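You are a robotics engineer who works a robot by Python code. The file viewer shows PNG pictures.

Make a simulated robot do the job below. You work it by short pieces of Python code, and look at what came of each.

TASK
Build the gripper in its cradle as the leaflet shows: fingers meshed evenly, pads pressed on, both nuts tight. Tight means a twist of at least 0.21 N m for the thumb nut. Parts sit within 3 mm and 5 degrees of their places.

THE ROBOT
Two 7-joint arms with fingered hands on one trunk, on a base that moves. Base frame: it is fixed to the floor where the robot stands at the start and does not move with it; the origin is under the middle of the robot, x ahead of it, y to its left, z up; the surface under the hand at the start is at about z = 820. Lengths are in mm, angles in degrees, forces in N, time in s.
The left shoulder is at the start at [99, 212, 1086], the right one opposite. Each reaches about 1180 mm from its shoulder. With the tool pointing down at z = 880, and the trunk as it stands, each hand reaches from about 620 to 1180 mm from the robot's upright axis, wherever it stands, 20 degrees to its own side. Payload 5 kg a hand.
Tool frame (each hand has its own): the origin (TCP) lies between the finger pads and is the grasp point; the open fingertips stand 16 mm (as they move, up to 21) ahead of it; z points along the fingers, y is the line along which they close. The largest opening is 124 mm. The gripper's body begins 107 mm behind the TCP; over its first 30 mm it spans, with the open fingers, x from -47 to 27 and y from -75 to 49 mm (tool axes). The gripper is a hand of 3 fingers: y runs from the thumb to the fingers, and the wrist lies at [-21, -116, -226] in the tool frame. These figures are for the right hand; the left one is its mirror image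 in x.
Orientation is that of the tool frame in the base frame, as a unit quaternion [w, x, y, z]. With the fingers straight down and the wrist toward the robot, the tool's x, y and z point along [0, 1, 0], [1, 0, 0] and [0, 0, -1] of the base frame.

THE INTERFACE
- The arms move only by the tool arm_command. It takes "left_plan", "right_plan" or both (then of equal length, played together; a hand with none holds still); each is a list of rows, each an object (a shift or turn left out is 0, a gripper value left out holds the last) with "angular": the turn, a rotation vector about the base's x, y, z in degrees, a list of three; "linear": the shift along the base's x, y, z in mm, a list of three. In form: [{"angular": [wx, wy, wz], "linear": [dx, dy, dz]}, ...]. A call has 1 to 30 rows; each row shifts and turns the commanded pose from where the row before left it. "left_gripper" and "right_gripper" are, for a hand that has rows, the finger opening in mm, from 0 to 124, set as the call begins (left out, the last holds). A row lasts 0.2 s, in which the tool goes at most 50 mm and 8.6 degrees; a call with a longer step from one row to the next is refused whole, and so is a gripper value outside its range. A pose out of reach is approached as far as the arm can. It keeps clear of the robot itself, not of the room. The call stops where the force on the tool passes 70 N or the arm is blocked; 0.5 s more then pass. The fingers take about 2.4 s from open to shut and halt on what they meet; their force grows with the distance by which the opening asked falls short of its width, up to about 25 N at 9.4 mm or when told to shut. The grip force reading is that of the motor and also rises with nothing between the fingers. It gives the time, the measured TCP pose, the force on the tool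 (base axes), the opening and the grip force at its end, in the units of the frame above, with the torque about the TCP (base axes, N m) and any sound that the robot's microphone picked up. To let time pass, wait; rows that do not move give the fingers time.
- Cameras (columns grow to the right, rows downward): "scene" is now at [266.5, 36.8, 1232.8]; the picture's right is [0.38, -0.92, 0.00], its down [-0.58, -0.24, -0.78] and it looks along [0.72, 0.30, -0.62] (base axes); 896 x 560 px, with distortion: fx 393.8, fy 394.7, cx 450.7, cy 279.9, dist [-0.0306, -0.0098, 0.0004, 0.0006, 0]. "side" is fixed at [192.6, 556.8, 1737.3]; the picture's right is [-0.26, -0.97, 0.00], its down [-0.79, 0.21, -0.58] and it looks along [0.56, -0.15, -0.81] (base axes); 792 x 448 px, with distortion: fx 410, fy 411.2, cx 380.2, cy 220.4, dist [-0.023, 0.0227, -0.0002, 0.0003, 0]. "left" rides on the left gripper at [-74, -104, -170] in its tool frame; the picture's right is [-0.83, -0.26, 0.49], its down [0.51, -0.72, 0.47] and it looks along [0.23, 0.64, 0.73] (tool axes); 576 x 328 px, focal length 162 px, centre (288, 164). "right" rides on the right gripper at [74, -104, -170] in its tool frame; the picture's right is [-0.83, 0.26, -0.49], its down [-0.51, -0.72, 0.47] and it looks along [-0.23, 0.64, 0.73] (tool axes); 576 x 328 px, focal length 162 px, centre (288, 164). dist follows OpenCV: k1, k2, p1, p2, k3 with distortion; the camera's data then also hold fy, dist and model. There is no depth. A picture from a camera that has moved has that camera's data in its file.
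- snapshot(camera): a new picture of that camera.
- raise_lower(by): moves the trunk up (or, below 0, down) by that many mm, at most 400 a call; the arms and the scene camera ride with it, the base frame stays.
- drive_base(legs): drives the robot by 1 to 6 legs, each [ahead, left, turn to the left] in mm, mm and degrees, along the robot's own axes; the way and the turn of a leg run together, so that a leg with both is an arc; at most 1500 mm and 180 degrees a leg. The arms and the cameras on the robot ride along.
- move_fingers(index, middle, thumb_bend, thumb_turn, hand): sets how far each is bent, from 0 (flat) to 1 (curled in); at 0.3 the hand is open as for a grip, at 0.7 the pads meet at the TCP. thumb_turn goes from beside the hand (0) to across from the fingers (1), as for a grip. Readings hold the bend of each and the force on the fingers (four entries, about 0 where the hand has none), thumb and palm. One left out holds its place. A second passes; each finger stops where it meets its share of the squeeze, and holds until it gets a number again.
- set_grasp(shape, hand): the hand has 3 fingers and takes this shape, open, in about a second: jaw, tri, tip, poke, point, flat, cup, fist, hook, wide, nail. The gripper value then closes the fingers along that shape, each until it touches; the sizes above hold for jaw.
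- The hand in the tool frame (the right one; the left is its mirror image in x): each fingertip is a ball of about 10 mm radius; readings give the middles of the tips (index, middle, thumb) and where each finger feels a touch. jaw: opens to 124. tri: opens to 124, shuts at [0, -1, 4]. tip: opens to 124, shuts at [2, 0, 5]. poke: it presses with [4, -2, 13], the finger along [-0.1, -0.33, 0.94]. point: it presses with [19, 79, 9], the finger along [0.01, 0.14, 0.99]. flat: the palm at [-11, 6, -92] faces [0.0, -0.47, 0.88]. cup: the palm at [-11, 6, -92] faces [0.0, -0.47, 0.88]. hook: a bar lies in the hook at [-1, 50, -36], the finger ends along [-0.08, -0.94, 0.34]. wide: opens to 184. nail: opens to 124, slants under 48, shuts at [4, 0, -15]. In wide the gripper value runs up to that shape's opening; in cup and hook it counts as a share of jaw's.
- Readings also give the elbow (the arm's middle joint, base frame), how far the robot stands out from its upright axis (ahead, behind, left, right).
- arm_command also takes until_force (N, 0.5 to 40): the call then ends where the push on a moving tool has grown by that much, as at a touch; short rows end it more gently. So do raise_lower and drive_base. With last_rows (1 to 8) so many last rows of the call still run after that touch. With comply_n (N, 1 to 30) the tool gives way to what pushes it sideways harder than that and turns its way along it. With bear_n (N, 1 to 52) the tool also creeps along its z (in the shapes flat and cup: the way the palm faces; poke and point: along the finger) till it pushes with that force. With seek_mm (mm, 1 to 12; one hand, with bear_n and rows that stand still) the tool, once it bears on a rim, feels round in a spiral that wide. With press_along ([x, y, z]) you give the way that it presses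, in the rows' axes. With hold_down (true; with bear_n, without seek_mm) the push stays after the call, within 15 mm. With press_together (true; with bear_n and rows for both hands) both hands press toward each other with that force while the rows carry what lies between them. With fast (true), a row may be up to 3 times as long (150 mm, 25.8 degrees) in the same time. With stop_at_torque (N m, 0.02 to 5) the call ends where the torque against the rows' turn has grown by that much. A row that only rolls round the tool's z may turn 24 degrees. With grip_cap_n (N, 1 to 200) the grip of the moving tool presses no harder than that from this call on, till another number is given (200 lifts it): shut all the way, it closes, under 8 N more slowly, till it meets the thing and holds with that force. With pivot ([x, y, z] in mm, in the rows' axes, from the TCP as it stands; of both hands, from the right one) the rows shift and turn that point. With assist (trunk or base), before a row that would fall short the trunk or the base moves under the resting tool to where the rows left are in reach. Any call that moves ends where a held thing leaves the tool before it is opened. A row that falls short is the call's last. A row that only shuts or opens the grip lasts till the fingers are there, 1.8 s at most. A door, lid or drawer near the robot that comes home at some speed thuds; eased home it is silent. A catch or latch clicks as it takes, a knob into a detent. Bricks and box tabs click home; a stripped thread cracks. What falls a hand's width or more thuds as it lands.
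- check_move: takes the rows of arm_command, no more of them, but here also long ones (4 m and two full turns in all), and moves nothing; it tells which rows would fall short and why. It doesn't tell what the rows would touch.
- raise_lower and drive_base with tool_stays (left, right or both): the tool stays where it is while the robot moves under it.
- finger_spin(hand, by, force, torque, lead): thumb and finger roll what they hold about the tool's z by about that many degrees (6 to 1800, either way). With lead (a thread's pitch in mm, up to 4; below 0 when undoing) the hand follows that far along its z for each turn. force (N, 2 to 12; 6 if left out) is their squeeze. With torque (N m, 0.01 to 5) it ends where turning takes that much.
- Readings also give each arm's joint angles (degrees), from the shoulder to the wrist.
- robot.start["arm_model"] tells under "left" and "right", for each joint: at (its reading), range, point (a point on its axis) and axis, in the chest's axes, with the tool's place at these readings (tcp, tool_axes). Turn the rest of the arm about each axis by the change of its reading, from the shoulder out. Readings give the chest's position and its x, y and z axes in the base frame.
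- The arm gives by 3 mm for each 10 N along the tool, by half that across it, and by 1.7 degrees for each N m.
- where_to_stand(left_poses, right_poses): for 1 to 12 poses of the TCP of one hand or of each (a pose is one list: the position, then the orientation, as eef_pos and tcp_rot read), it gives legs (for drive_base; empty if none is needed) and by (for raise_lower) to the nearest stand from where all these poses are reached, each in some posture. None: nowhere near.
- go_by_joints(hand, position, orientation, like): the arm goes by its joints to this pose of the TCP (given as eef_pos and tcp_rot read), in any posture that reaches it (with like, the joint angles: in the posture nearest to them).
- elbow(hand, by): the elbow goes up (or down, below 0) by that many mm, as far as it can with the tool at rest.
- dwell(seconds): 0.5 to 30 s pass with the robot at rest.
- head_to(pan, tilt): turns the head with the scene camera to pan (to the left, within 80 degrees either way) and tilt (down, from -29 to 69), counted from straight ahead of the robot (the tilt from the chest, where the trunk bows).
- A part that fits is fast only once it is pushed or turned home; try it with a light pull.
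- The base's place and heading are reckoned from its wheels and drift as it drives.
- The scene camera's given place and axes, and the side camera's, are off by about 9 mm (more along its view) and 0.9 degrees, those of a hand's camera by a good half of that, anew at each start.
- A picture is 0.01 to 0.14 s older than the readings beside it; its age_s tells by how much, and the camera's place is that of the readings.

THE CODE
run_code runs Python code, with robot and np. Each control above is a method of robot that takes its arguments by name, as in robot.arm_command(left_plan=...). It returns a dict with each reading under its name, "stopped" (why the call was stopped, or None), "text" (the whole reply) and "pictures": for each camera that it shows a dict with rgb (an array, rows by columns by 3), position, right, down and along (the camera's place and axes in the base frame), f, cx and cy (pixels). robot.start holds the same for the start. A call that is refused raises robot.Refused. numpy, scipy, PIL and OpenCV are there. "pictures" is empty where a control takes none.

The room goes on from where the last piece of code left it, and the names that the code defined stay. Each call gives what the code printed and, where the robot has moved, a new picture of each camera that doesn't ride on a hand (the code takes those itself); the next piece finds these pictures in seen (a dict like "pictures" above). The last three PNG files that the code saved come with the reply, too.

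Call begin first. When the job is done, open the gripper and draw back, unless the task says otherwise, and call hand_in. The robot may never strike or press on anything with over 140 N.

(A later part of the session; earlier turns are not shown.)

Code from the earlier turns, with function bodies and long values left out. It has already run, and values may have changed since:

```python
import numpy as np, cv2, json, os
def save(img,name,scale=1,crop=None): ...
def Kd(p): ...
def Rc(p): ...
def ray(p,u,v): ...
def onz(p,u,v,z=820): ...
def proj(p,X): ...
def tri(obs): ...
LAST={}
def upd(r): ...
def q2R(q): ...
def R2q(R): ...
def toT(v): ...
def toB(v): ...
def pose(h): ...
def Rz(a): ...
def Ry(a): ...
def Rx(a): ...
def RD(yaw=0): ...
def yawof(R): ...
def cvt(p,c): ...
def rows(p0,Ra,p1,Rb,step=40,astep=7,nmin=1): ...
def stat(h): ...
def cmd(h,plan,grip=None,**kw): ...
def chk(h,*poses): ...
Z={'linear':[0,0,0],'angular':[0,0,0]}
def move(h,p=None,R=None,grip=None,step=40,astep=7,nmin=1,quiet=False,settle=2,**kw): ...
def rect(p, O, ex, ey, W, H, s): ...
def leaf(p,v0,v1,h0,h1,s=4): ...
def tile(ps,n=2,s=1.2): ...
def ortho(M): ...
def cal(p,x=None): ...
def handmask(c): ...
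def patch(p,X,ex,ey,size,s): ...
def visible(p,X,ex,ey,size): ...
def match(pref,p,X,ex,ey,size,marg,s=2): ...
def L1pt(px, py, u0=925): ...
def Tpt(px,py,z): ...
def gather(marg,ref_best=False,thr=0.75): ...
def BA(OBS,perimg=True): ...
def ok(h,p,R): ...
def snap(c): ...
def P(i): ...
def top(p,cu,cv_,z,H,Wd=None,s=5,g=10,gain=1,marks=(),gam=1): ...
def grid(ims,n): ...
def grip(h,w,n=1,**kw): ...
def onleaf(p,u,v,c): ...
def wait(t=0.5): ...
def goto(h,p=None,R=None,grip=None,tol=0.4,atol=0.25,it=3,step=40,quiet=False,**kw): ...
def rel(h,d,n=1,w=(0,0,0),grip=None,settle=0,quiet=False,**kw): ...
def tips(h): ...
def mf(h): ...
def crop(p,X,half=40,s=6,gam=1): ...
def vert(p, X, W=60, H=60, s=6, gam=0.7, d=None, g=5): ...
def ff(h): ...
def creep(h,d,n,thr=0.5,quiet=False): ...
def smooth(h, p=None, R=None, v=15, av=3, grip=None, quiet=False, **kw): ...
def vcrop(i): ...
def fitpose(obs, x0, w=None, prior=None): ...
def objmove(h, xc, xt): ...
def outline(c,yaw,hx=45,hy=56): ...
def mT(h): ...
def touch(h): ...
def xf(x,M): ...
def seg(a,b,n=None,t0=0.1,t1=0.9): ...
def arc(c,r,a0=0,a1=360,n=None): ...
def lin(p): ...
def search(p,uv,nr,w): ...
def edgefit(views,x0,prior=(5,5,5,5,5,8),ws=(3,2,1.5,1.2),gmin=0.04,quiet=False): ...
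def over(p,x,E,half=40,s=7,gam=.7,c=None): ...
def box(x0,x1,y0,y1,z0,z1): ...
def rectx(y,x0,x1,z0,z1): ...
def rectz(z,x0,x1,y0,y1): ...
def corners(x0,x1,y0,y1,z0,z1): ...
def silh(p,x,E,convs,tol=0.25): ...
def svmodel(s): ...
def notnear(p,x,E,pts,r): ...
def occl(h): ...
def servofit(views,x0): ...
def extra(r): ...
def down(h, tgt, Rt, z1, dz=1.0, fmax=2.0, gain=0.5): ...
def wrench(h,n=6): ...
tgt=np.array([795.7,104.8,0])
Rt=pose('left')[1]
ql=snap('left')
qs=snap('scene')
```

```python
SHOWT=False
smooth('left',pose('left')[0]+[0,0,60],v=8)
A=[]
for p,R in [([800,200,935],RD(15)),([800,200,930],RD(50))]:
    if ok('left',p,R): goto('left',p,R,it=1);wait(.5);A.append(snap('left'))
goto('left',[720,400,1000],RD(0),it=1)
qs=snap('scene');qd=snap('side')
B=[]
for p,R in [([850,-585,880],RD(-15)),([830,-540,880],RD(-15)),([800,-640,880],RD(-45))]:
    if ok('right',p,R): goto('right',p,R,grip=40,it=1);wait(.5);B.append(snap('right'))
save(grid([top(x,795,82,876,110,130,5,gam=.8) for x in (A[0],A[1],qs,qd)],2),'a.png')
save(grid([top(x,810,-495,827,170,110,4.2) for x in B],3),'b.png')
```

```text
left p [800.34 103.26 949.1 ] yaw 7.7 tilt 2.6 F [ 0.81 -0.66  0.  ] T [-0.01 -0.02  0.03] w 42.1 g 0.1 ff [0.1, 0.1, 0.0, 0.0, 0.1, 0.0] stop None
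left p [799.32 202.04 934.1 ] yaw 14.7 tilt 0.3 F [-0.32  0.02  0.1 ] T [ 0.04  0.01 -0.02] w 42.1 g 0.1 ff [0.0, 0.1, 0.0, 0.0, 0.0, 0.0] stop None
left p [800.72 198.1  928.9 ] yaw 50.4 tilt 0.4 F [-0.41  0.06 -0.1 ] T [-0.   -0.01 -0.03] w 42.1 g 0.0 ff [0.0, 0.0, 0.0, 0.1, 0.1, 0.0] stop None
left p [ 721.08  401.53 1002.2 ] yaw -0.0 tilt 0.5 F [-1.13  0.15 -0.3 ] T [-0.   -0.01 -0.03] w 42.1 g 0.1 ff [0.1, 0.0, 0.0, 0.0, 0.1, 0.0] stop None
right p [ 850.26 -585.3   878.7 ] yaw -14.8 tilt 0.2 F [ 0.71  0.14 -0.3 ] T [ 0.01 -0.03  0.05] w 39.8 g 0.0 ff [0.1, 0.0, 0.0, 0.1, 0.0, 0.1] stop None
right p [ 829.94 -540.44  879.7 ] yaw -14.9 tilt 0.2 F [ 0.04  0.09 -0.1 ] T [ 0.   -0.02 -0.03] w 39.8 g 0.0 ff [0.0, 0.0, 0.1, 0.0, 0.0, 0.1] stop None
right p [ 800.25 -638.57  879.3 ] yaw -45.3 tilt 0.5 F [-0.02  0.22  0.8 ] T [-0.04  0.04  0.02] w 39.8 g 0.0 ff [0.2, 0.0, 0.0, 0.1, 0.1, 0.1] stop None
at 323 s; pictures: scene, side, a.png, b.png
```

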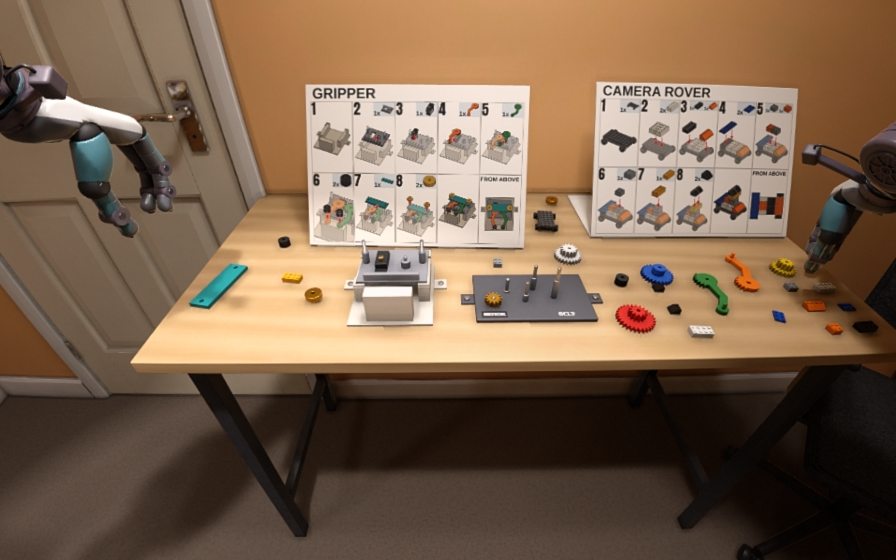

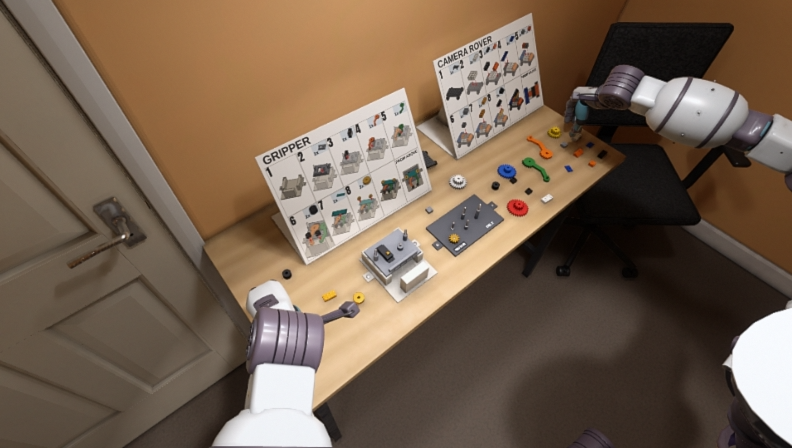

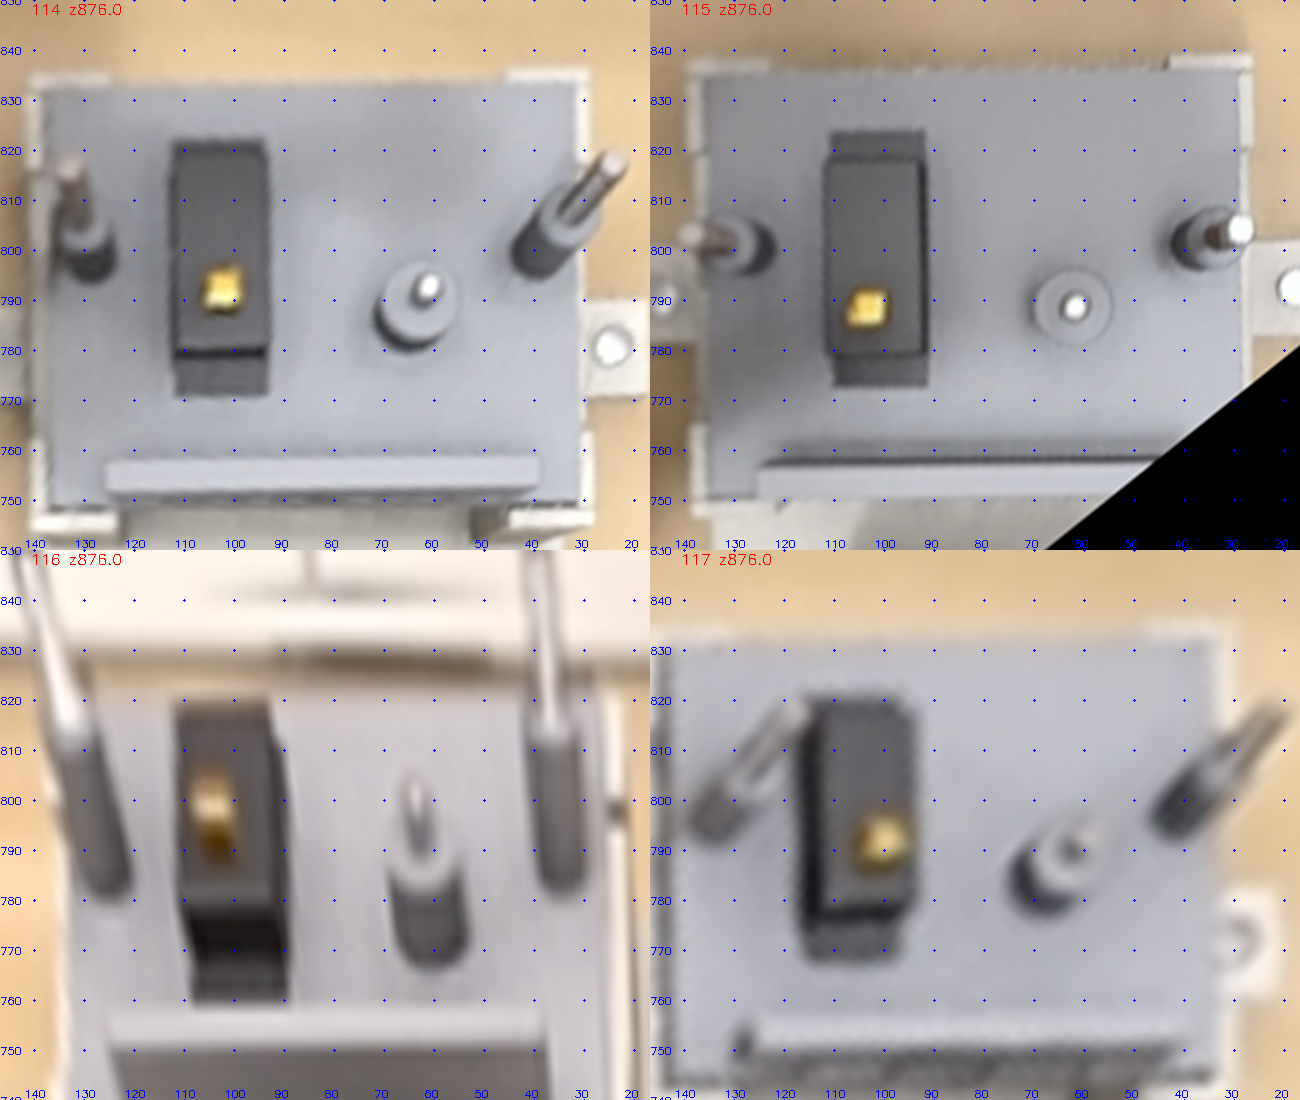

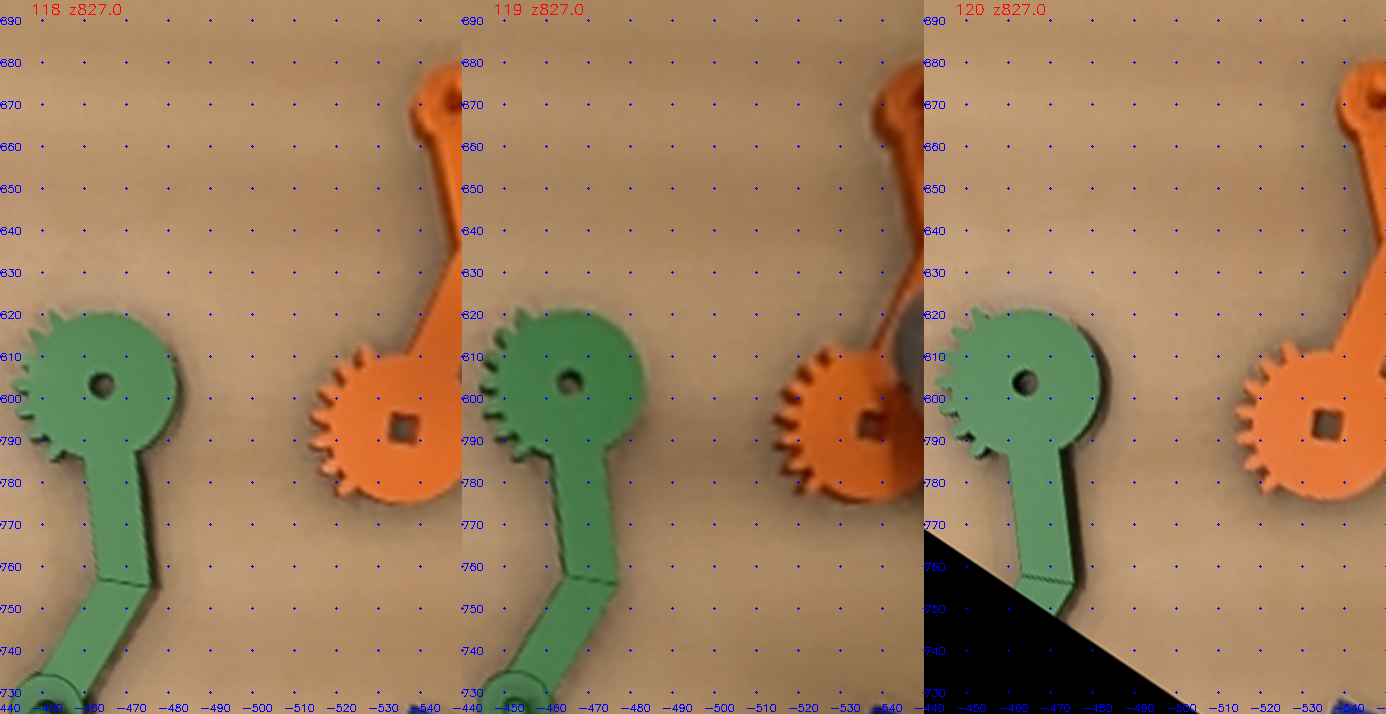

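```python
save(grid([top(x,835,-540,827,130,70,7) for x in (B[0],B[2],P(16))],3),'a.png')
save(grid([top(x,770,-462,827,130,70,7) for x in (B[0],B[1],P(16))],3),'b.png')
save(np.vstack([np.hstack([vert(i,[727,-450.5,812],40,35,10) for i in (qs['id'],15,18)]),np.hstack([vert(i,[870,-547.5,812],40,35,10) for i in (qs['id'],16,14)])]),'c.png')
```

```text
at 323 s; pictures: a.png, b.png, c.png
```

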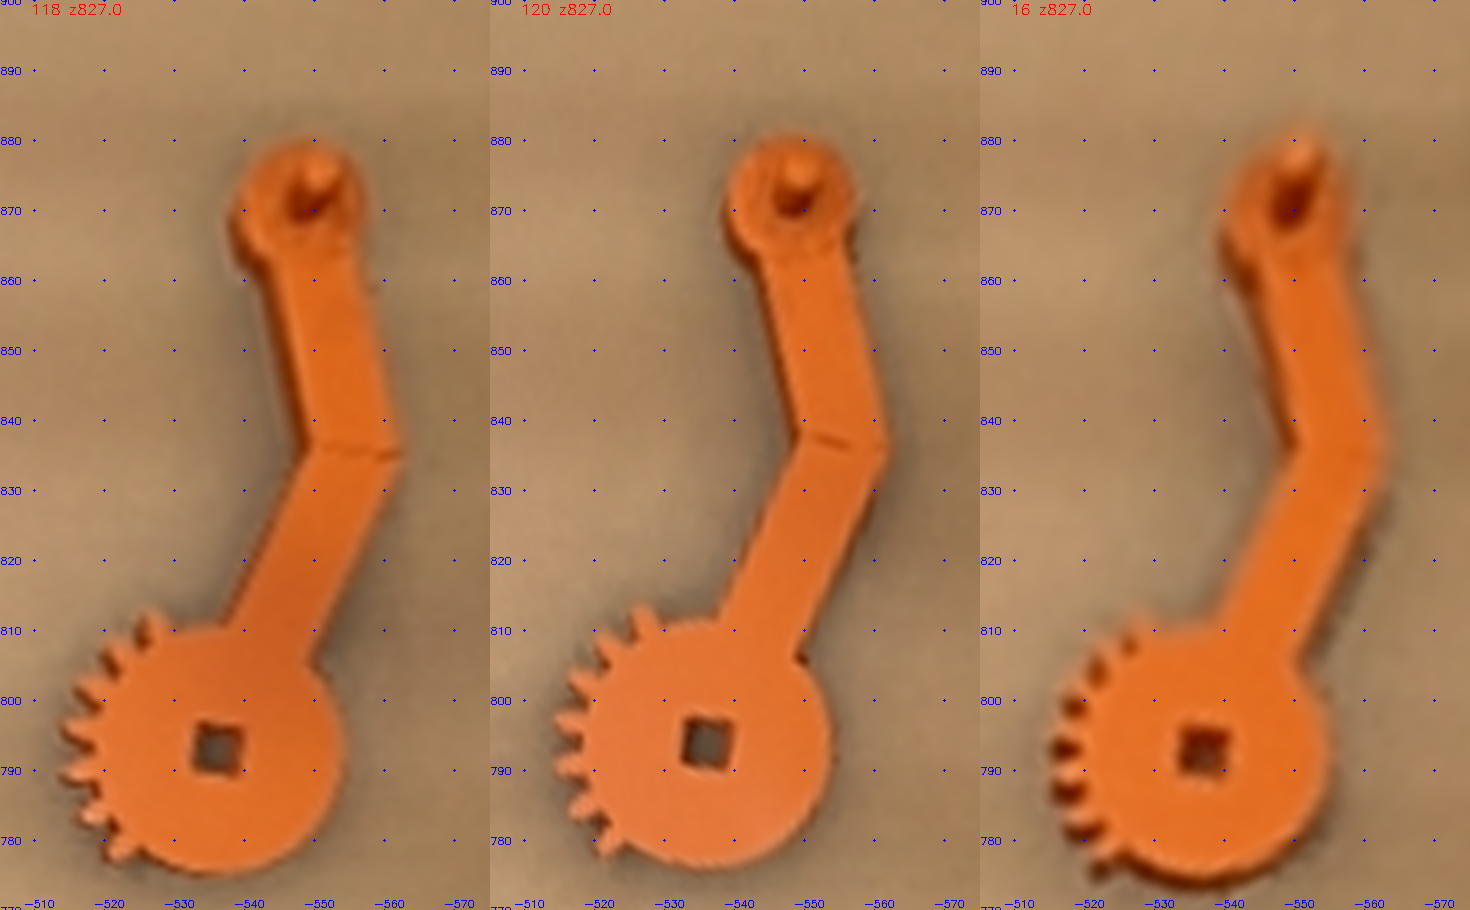

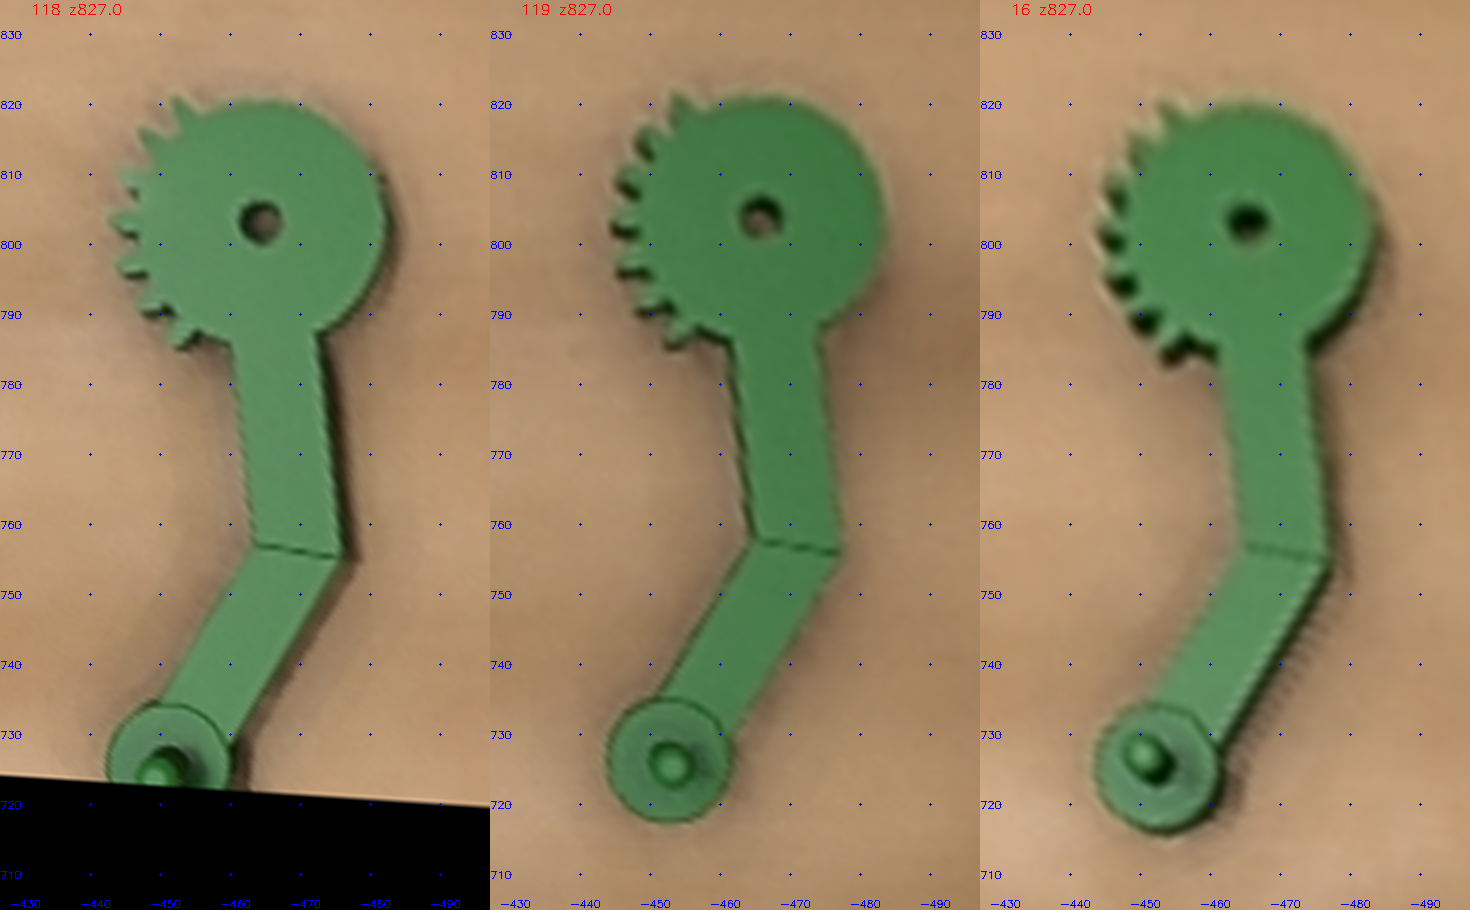

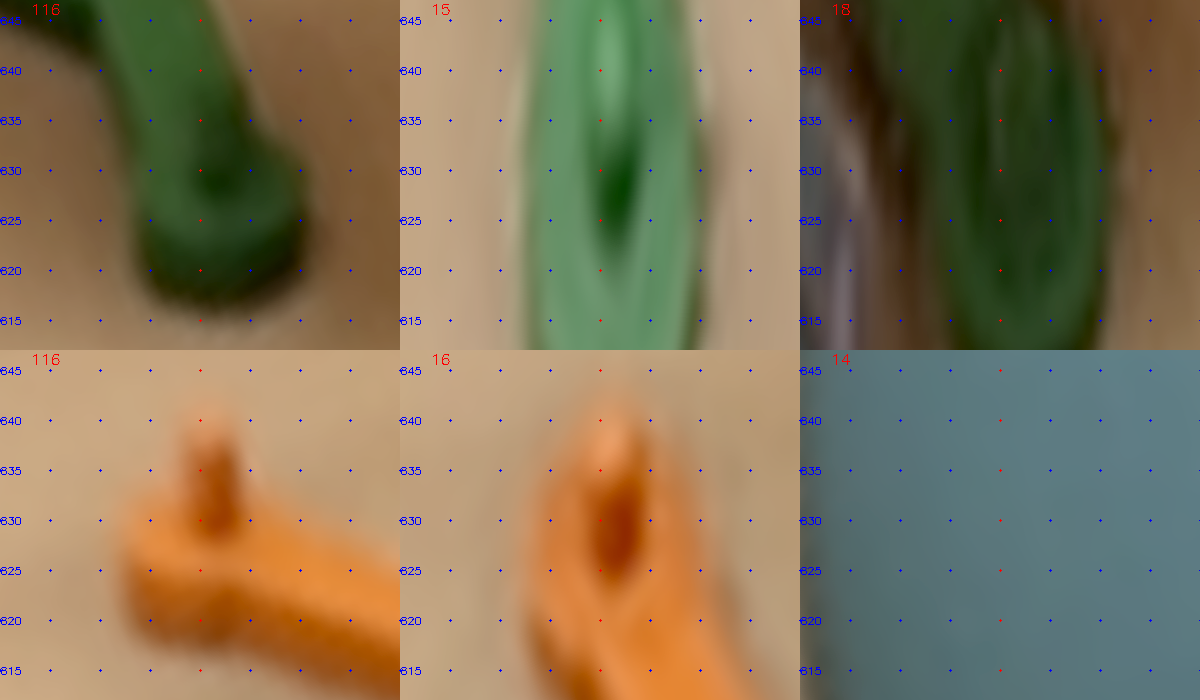

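```python
goto('right',[760,-700,900],RD(-30),it=1);wait(.5);b3=snap('right')
def fing(c,yaw,w=22,L=52):
    d=np.array([np.cos(np.radians(yaw)),np.sin(np.radians(yaw))]);return [(*(np.array(c)+d*k),11) for k in(-L+11,-w,w,L-11)]
save(grid([top(x,800,-520,828,170,260,4,marks=fing([818.9,-547.8],-114.4)+fing([775.6,-468.3],97)) for x in (b3,P(17))],1),'a.png')
```

```text
right p [ 759.64 -699.98  901.1 ] yaw -30.0 tilt 0.3 F [-0.68  0.18 -0.8 ] T [-0.02  0.01 -0.03] w 39.8 g 0.1 ff [0.0, 0.1, 0.0, 0.0, 0.0, 0.0] stop None
at 325 s; pictures: scene, side, a.png
```

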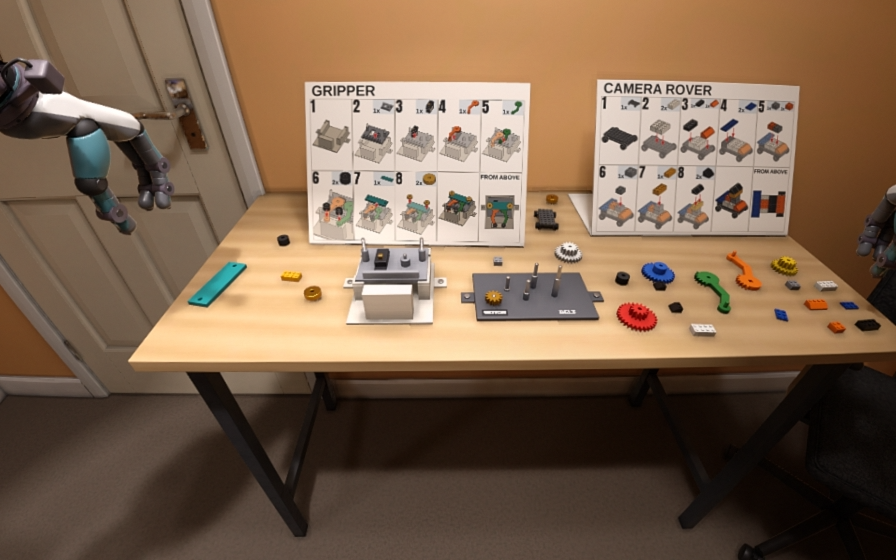

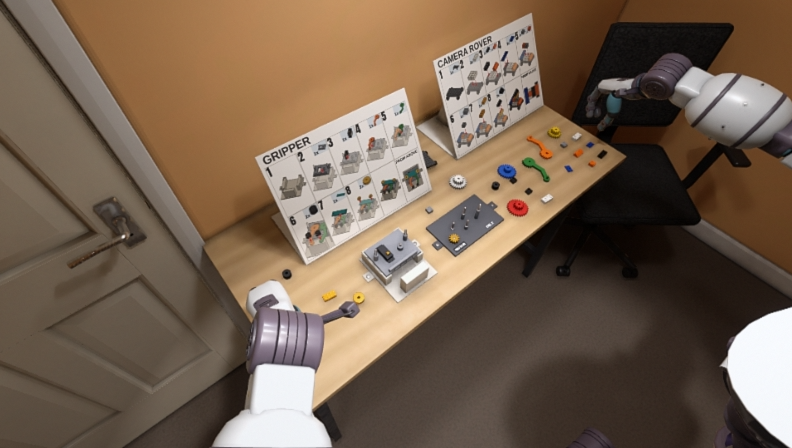

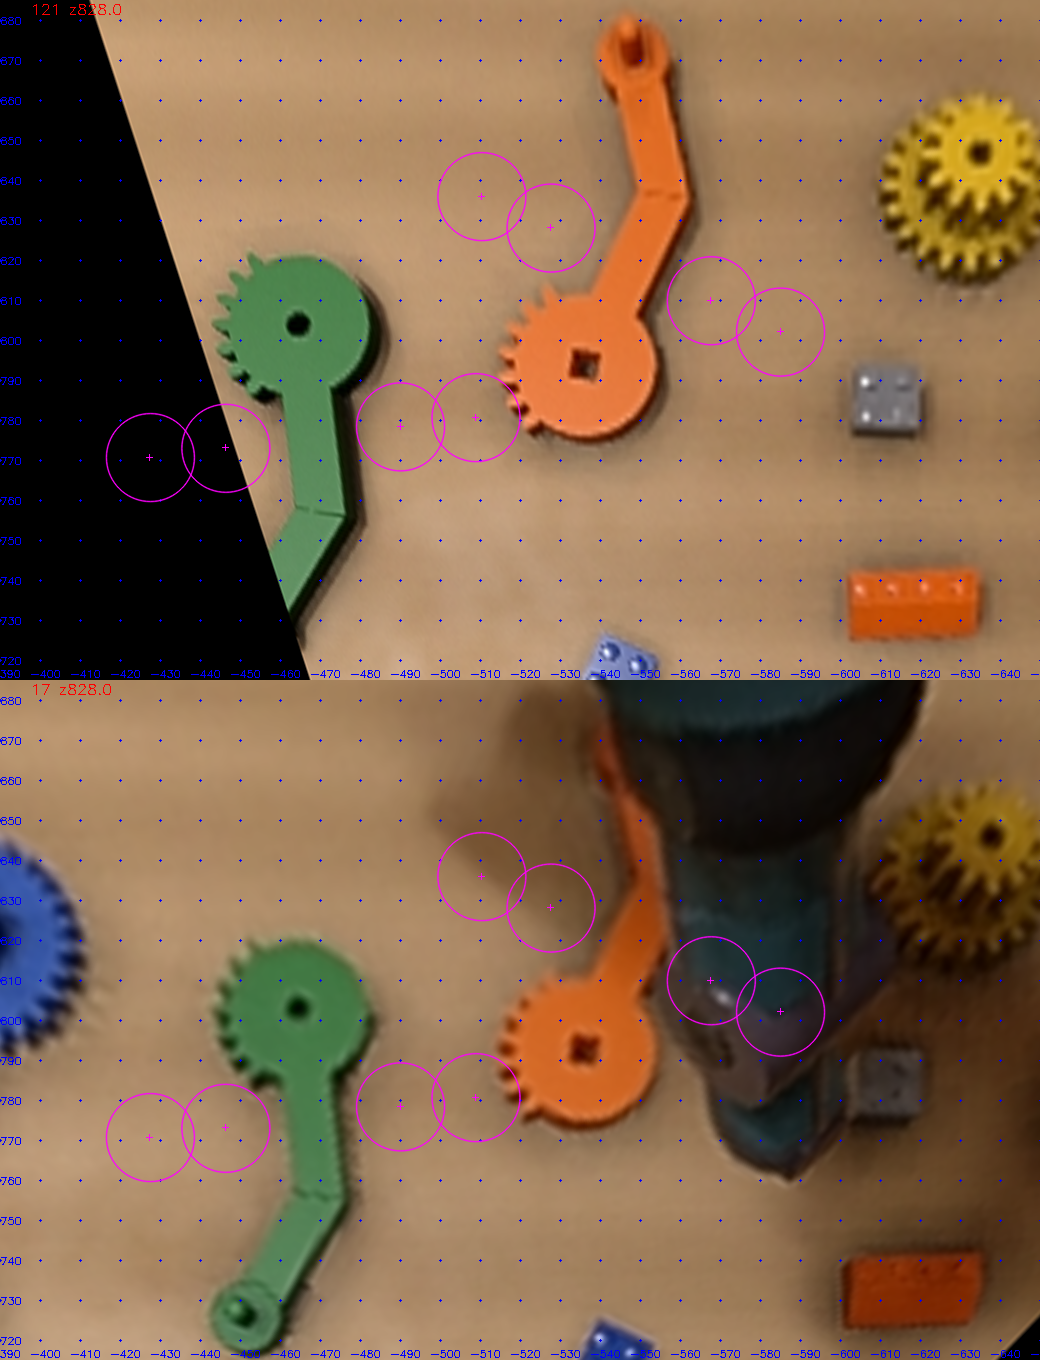

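```python
r=chk('right',([800,-560,930],RD(-70)),([817,-545,900],RD(-114.4)),([817,-545,816],RD(-114.4)),([800,-450,900],RD(-114.4)),([780,-350,920],RD(-20)),([770,-200,920],RD(74.4)),([762,110,930],RD(74.4)),([762,110,872],RD(74.4)))
```

```text
every row is in reach
right fingertips at the last pose, as now bent (base frame): [[648.0, 423.0, 867.0], [673.0, 426.0, 867.0], [665.0, 365.0, 869.0]]
at 325 s; pictures: scene, side
```

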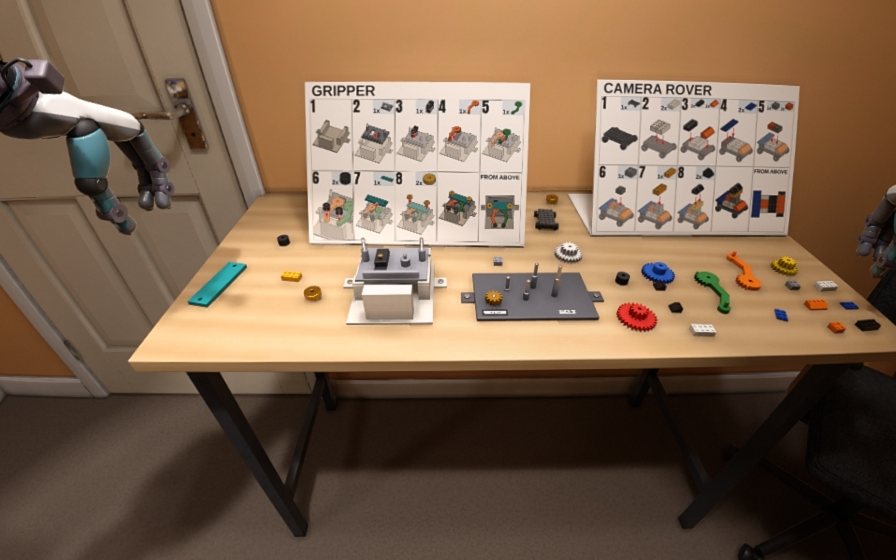

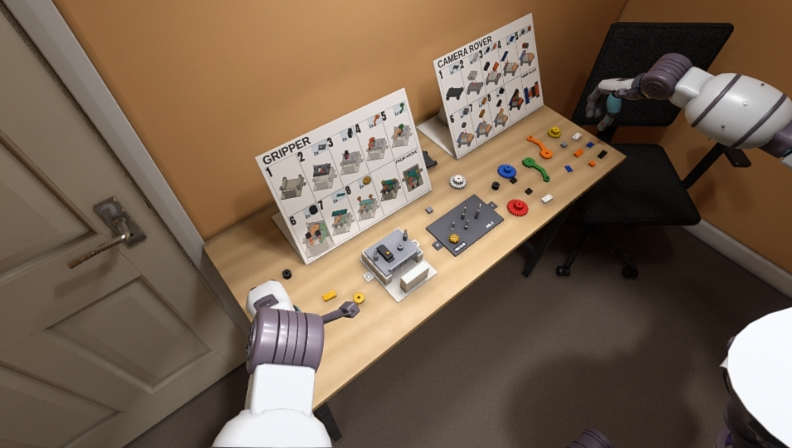

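```python
r=chk('right',([800,-560,930],RD(20)),([817,-545,900],RD(65.6)),([817,-545,816],RD(65.6)),([800,-450,900],RD(65.6)),([780,-350,920],RD(-20)),([770,-200,920],RD(-105.6)),([762,110,930],RD(-105.6)),([762,110,872],RD(-105.6)))
```

```text
every row is in reach
right fingertips at the last pose, as now bent (base frame): [[674.0, 366.0, 867.0], [649.0, 363.0, 867.0], [657.0, 424.0, 869.0]]
at 325 s; pictures: scene, side
```

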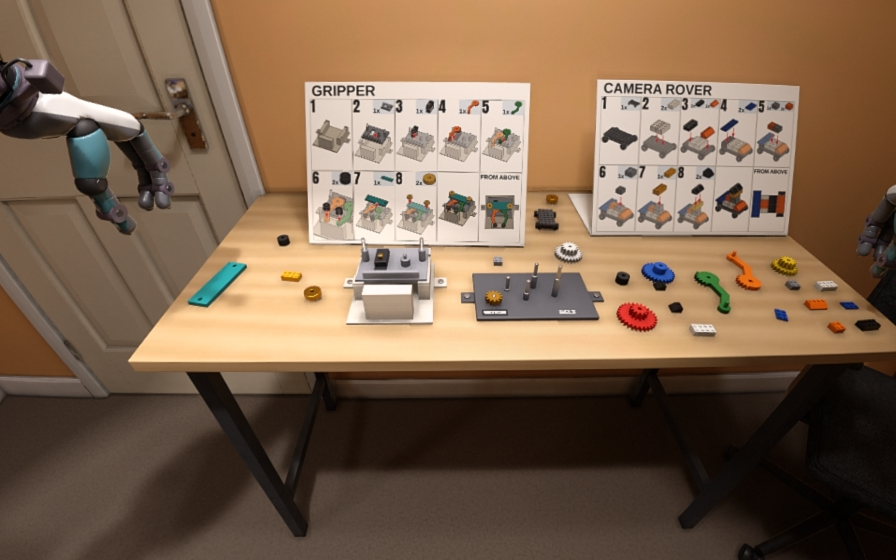

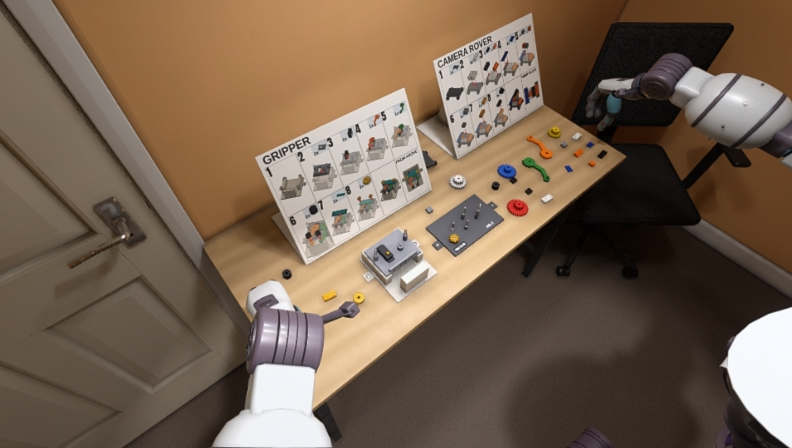

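```python
goto('right',[800,-560,930],RD(20),it=1,quiet=True)
upd(robot.set_grasp(shape='nail',hand='right'))
goto('right',[817,-548,880],RD(65.6),grip=24,it=1)
grip('right',24,4);print(LAST['right_fingertips'])
def pinch_tcp(h,c,R,z):
    t=np.array(LAST[h+'_fingertips']);m=(t[0]+t[2])/2
    p=np.array([c[0],c[1],0])-R@np.array([m[0],m[1],0]);p[2]=z;return p
pg=pinch_tcp('right',[818.9,-547.8],RD(65.6),835)
goto('right',pg,RD(65.6),step=10);print(tips('right'))
q=snap('right');qs=snap('scene')
save(np.hstack([top(q,820,-545,828,110,110,5,marks=[(*t[:2],10) for t in tips('right')[[0,2]]]),crop(q,q['tcp'][0],55,5,.8),crop(qs,q['tcp'][0],55,5,.8)]),'a.png')
```

```text
right p [ 817.58 -549.59  878.3 ] yaw 65.5 tilt 0.0 F [-0.55  0.77  0.  ] T [ 0.03 -0.    0.02] w 24.1 g 0.2 ff [0.0, 0.1, 0.1, 0.0, 0.1, 0.1] stop None
[[4.9, 21.6, -14.0], [-14.1, -4.3, -56.4], [2.8, -22.9, -17.1]]
right p [ 822.08 -548.65  835.4 ] yaw 65.6 tilt 0.4 F [0.78 0.32 0.  ] T [-0.   -0.03  0.02] w 23.9 g 0.1 ff [0.0, 0.1, 0.0, 0.0, 0.0, 0.0] stop None
[[ 826.66 -526.94  849.34]
 [ 833.54 -558.33  891.73]
 [ 810.18 -568.32  852.61]]
at 335 s; pictures: scene, side, a.png
```

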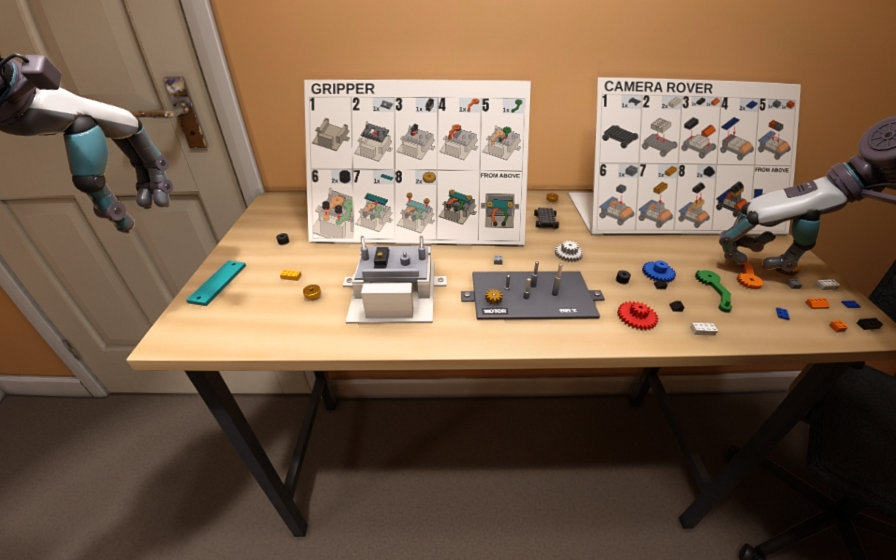

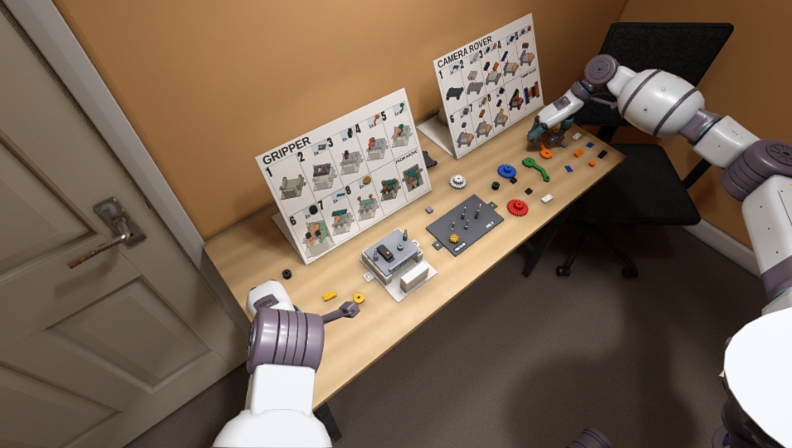

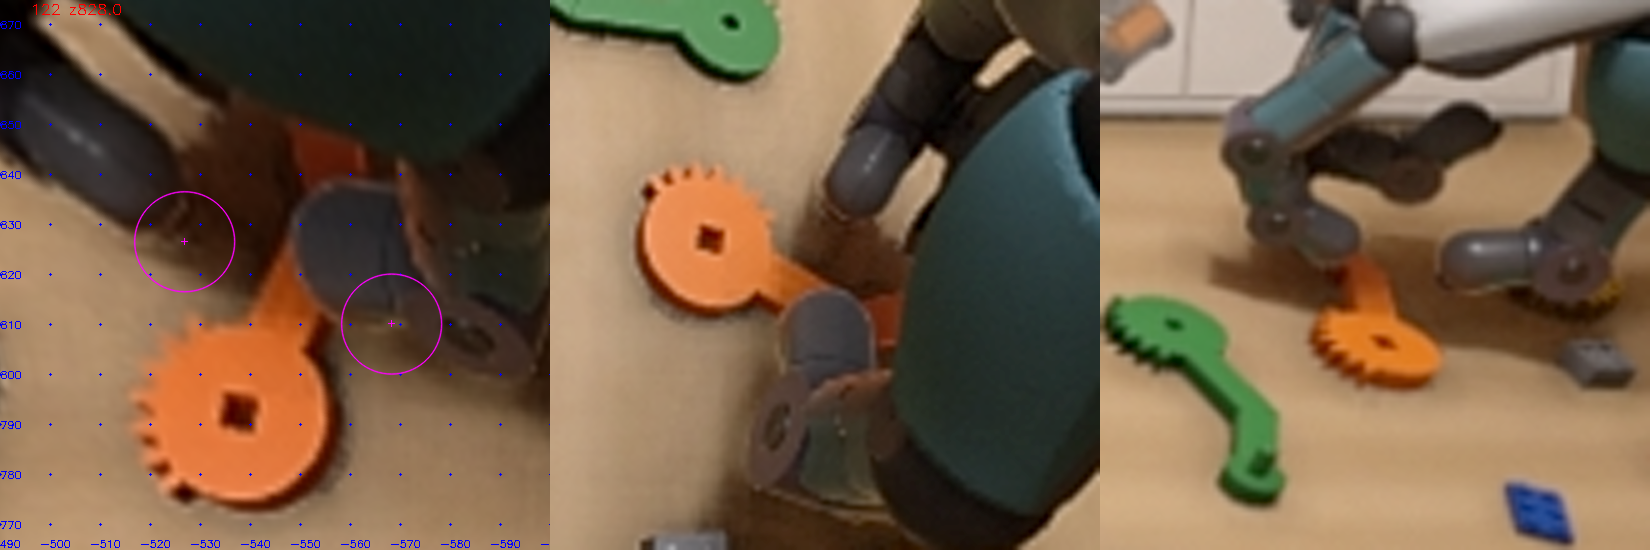

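```python
SHOWT=True
goto('right',pg+[-0.2,-0.6,-14],RD(65.6),step=5,it=2)
r=cmd('right',[Z]*10,bear_n=3);stat('right');print(tips('right'))
r=cmd('right',[Z]*10,0,bear_n=3,grip_cap_n=5);stat('right');print(tips('right'))
q=snap('right');qs=snap('scene')
r=rel('right',[0,0,16],n=3,settle=4);print(tips('right'),mf('right'))
q2=snap('right');qs2=snap('scene')
save(grid([crop(q,q['tcp'][0],55,5,.8),crop(qs,q['tcp'][0],39,7,.8)[:550,:550].copy() if False else cv2.resize(crop(qs,q['tcp'][0],40,7,.8),(550,550)),crop(q2,q2['tcp'][0],55,5,.8),cv2.resize(crop(qs2,q['tcp'][0],40,7,.8),(550,550))],2),'a.png')
```

```text
right p [ 822.57 -548.53  821.3 ] yaw 65.5 tilt 0.2 F [0.08 0.18 0.3 ] T [-0.01  0.01  0.02] w 23.9 g 0.0 ff [0.0, 0.0, 0.0, 0.1, 0.0, 0.0] stop None
   >> right_touch: [[9.2, 15.7, -4.7], -, -]
right p [ 821.46 -548.07  814.9 ] yaw 65.6 tilt 0.3 F [-0.65 -1.03  2.6 ] T [0.08 0.01 0.03] w 24.5 g 0.1 ff [3.1, 0.1, 0.0, 0.0, 0.1, 0.0] stop None
[[ 825.85 -525.53  829.68]
 [ 832.32 -557.98  871.31]
 [ 809.38 -567.81  831.9 ]]
   >> right_touch: [[6.4, 7.1, -9.7], -, [3.4, -8.6, -13.7]]
right p [ 821.63 -547.92  815.  ] yaw 65.6 tilt 0.2 F [ 1.  -0.2  3.2] T [ 0.02  0.04 -0.02] w 8.3 g 4.6 ff [7.0, 0.0, 0.0, 0.0, 4.3, 0.0] stop None
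[[ 821.01 -534.71  830.81]
 [ 830.87 -557.22  884.11]
 [ 811.75 -561.6   832.16]]
   >> right_touch: [[4.5, 5.3, -11.9], -, [2.6, -8.3, -12.7]]
right p [ 822.67 -548.79  829.5 ] yaw 65.6 tilt 0.2 F [-0.56 -0.31 -0.3 ] T [-0.02  0.02 -0.02] w 7.7 g 4.8 ff [3.3, 0.0, 0.0, 0.0, 3.2, 0.0] stop None
[[ 822.05 -535.58  845.31]
 [ 831.92 -558.09  898.61]
 [ 812.8  -562.47  846.66]] [-0.04  0.15 -0.26]
at 345 s; pictures: scene, side, a.png
```

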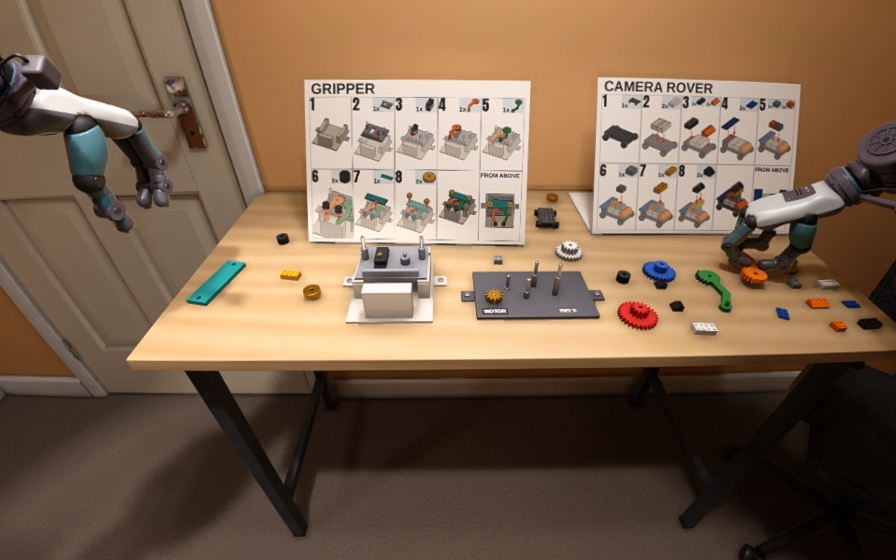

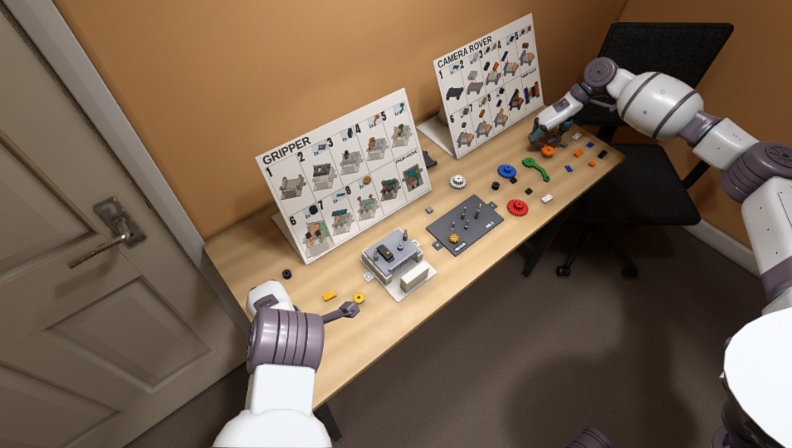

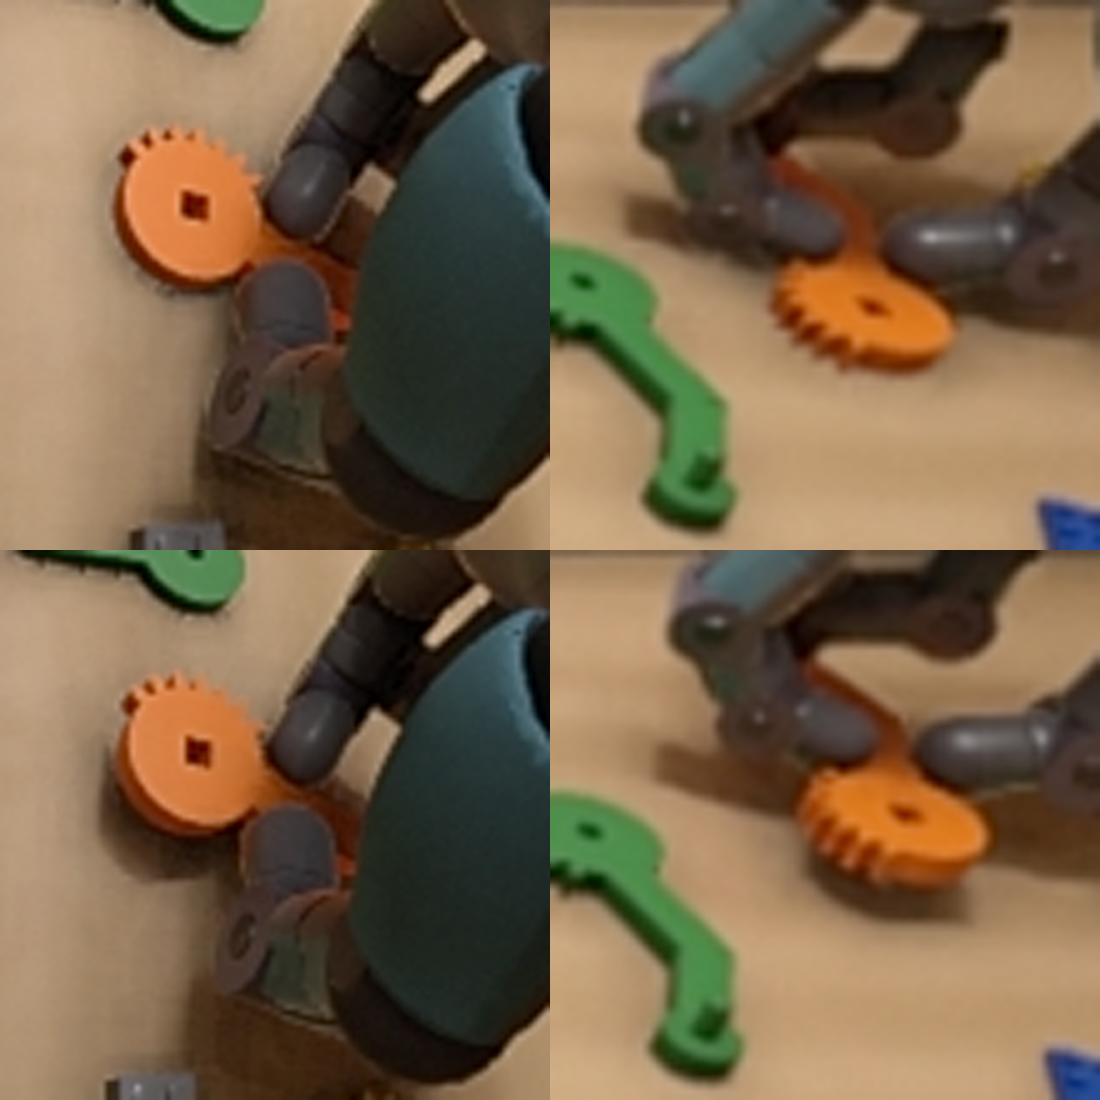

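```python
def prism(poly,z0,z1): return np.array([(x,y,z) for z in(z0,z1) for x,y in poly],float)
def circ(c,r,n=40): return [(c[0]+r*np.cos(t),c[1]+r*np.sin(t)) for t in np.linspace(0,2*np.pi,n,endpoint=False)]
def polyedges(poly,z,t0=.05,t1=.95): return np.vstack([seg((*poly[i],z),(*poly[(i+1)%len(poly)],z),t0=t0,t1=t1) for i in range(len(poly))])
def gearmodel(color,th=7.0):
    sg=-1 if color=='o' else 1
    el=np.array([45.3,13*sg]);tp=np.array([78.8,0]);d1=el/np.linalg.norm(el);d2=(tp-el)/np.linalg.norm(tp-el)
    n1=np.array([-d1[1],d1[0]]);n2=np.array([-d2[1],d2[0]]);m=(n1+n2)/(1+n1@n2)
    polys=[[6*n1,el+6*m,el-6*m,-6*n1],[el+6*m,tp+6*n2,tp-6*n2,el-6*m]]
    for a in (range(36,145,18) if color=='o' else range(-135,-26,18)):
        r=np.array([np.cos(np.radians(a)),np.sin(np.radians(a))]);t=np.array([-r[1],r[0]])
        polys.append([17*r+2*t,21.8*r+.7*t,21.8*r-.7*t,17*r-2*t])
    cv_=[prism(p_,-th,0) for p_ in polys]+[prism(circ((0,0),17.6),-th,0),prism(circ(tp,9),-th,0),prism(circ(tp,3),0,10)]
    E=[polyedges(p_,z) for p_ in polys[:2] for z in(0,-th)]+[polyedges(p_,z,.3,.8) for p_ in polys[2:] for z in(0,-th)]+[arc((*c,z),r) for c,r in(((0,0),17.6),(tp,9)) for z in(0,-th)]
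    hole=rectz(0,-3.5,3.5,-3.5,3.5) if color=='o' else arc((0,0,0),3.2,n=14)
    return np.vstack(E),cv_,hole
def chroma(p,color):
    im=p['rgb'].astype(float)+6;s=im.sum(-1)
    c=(im[...,0]-im[...,2])/s if color=='o' else (im[...,1]-im[...,0])/s*1.5
    q=dict(p);q['lin']=np.repeat(c[...,None],3,-1);return q
def gearfit(views,x0,color,occ=(),prior=(4,4,4,6,6,8),th=7.0,name='a.png',half=None,rad=12):
    E,cv_,hole=gearmodel(color,th);x=np.array(x0,float)
    for it in range(2):
        Vw=[]
        for q in views:
            EE=E[silh(q,x,E,cv_,0.15)];EE=EE[notnear(q,x,EE,occ,rad)]
            uv=proj(q,xf(x,EE[:,:3]));c=chroma(q,color)
            near=cv2.dilate(c['lin'][...,0].astype(np.float32),np.ones((7,7),np.uint8))
            H_,W_=near.shape;k=(uv[:,0]>3)&(uv[:,0]<W_-4)&(uv[:,1]>3)&(uv[:,1]<H_-4);EE=EE[k];uv=uv[k]
            EE=EE[near[np.round(uv[:,1]).astype(int),np.round(uv[:,0]).astype(int)]>(.38 if color=='o' else .12)]
            Vw.append((q if it==1 and False else c,EE))
            if q['cam']=='right':
                hh=hole[notnear(q,x,hole,occ,rad)]
                if len(hh) and it==1: Vw.append((q,hh))
        x=edgefit(Vw,x,prior=prior,ws=(4,3,2) if it==0 else (1.5,1.2),quiet=it==0)
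    ims=[]
    for q in views:
        EE=np.vstack([e for c,e in Vw if c['id']==q['id']]);cen=xf(x,[[30,0,0]])[0]
        sc=q['f']/((cen-q['position'])@q['along']);h=int(60*sc*1.15);ims.append(cv2.resize(over(q,x,EE,h,int(np.ceil(300/h)),.8,c=cen),(560,560),interpolation=cv2.INTER_AREA))
    save(np.hstack(ims),name);return x
def occn(h):
    p,R=pose(h);t=tips(h);o=[]
    for k in(0,10,20,30): o+= [t[0]+R@np.array([0,.93,-.35])*k,t[2]+R@np.array([0,-.95,-.3])*k]
    for k in range(0,80,12): o+=[t[2]+R@np.array([0,-28,-9-k]),t[0]+R@np.array([0,26+.5*min(k,30),-9-k])]
    for k in range(40,110,12): o+=[p+R@np.array([x_,-45,-k]) for x_ in(-8,8)]
    return o
xo0=gearfit([B[0],B[2],b3,P(16),P(122)][:3]+[P(16)],[793.5,-536.3,827,0,0,-8.6],'o',prior=(2,2,2,.1,.1,2),name='b.png')
qd=snap('side')
xo=gearfit([q2,qs2,qd],[794,-537,840,0,0,-8.6],'o',occn('right'))
```

```text
x [ 792.46 -536.62  830.55    5.53    1.21   -8.96] sd [0.06 0.05 0.15 0.1  0.09 0.06] medres px 0.38
x [ 794.21 -536.18  845.51  -14.15    6.95   -5.09] sd [0.14 0.11 0.15 0.48 0.24 0.29] medres px 0.49
at 345 s; pictures: a.png
```

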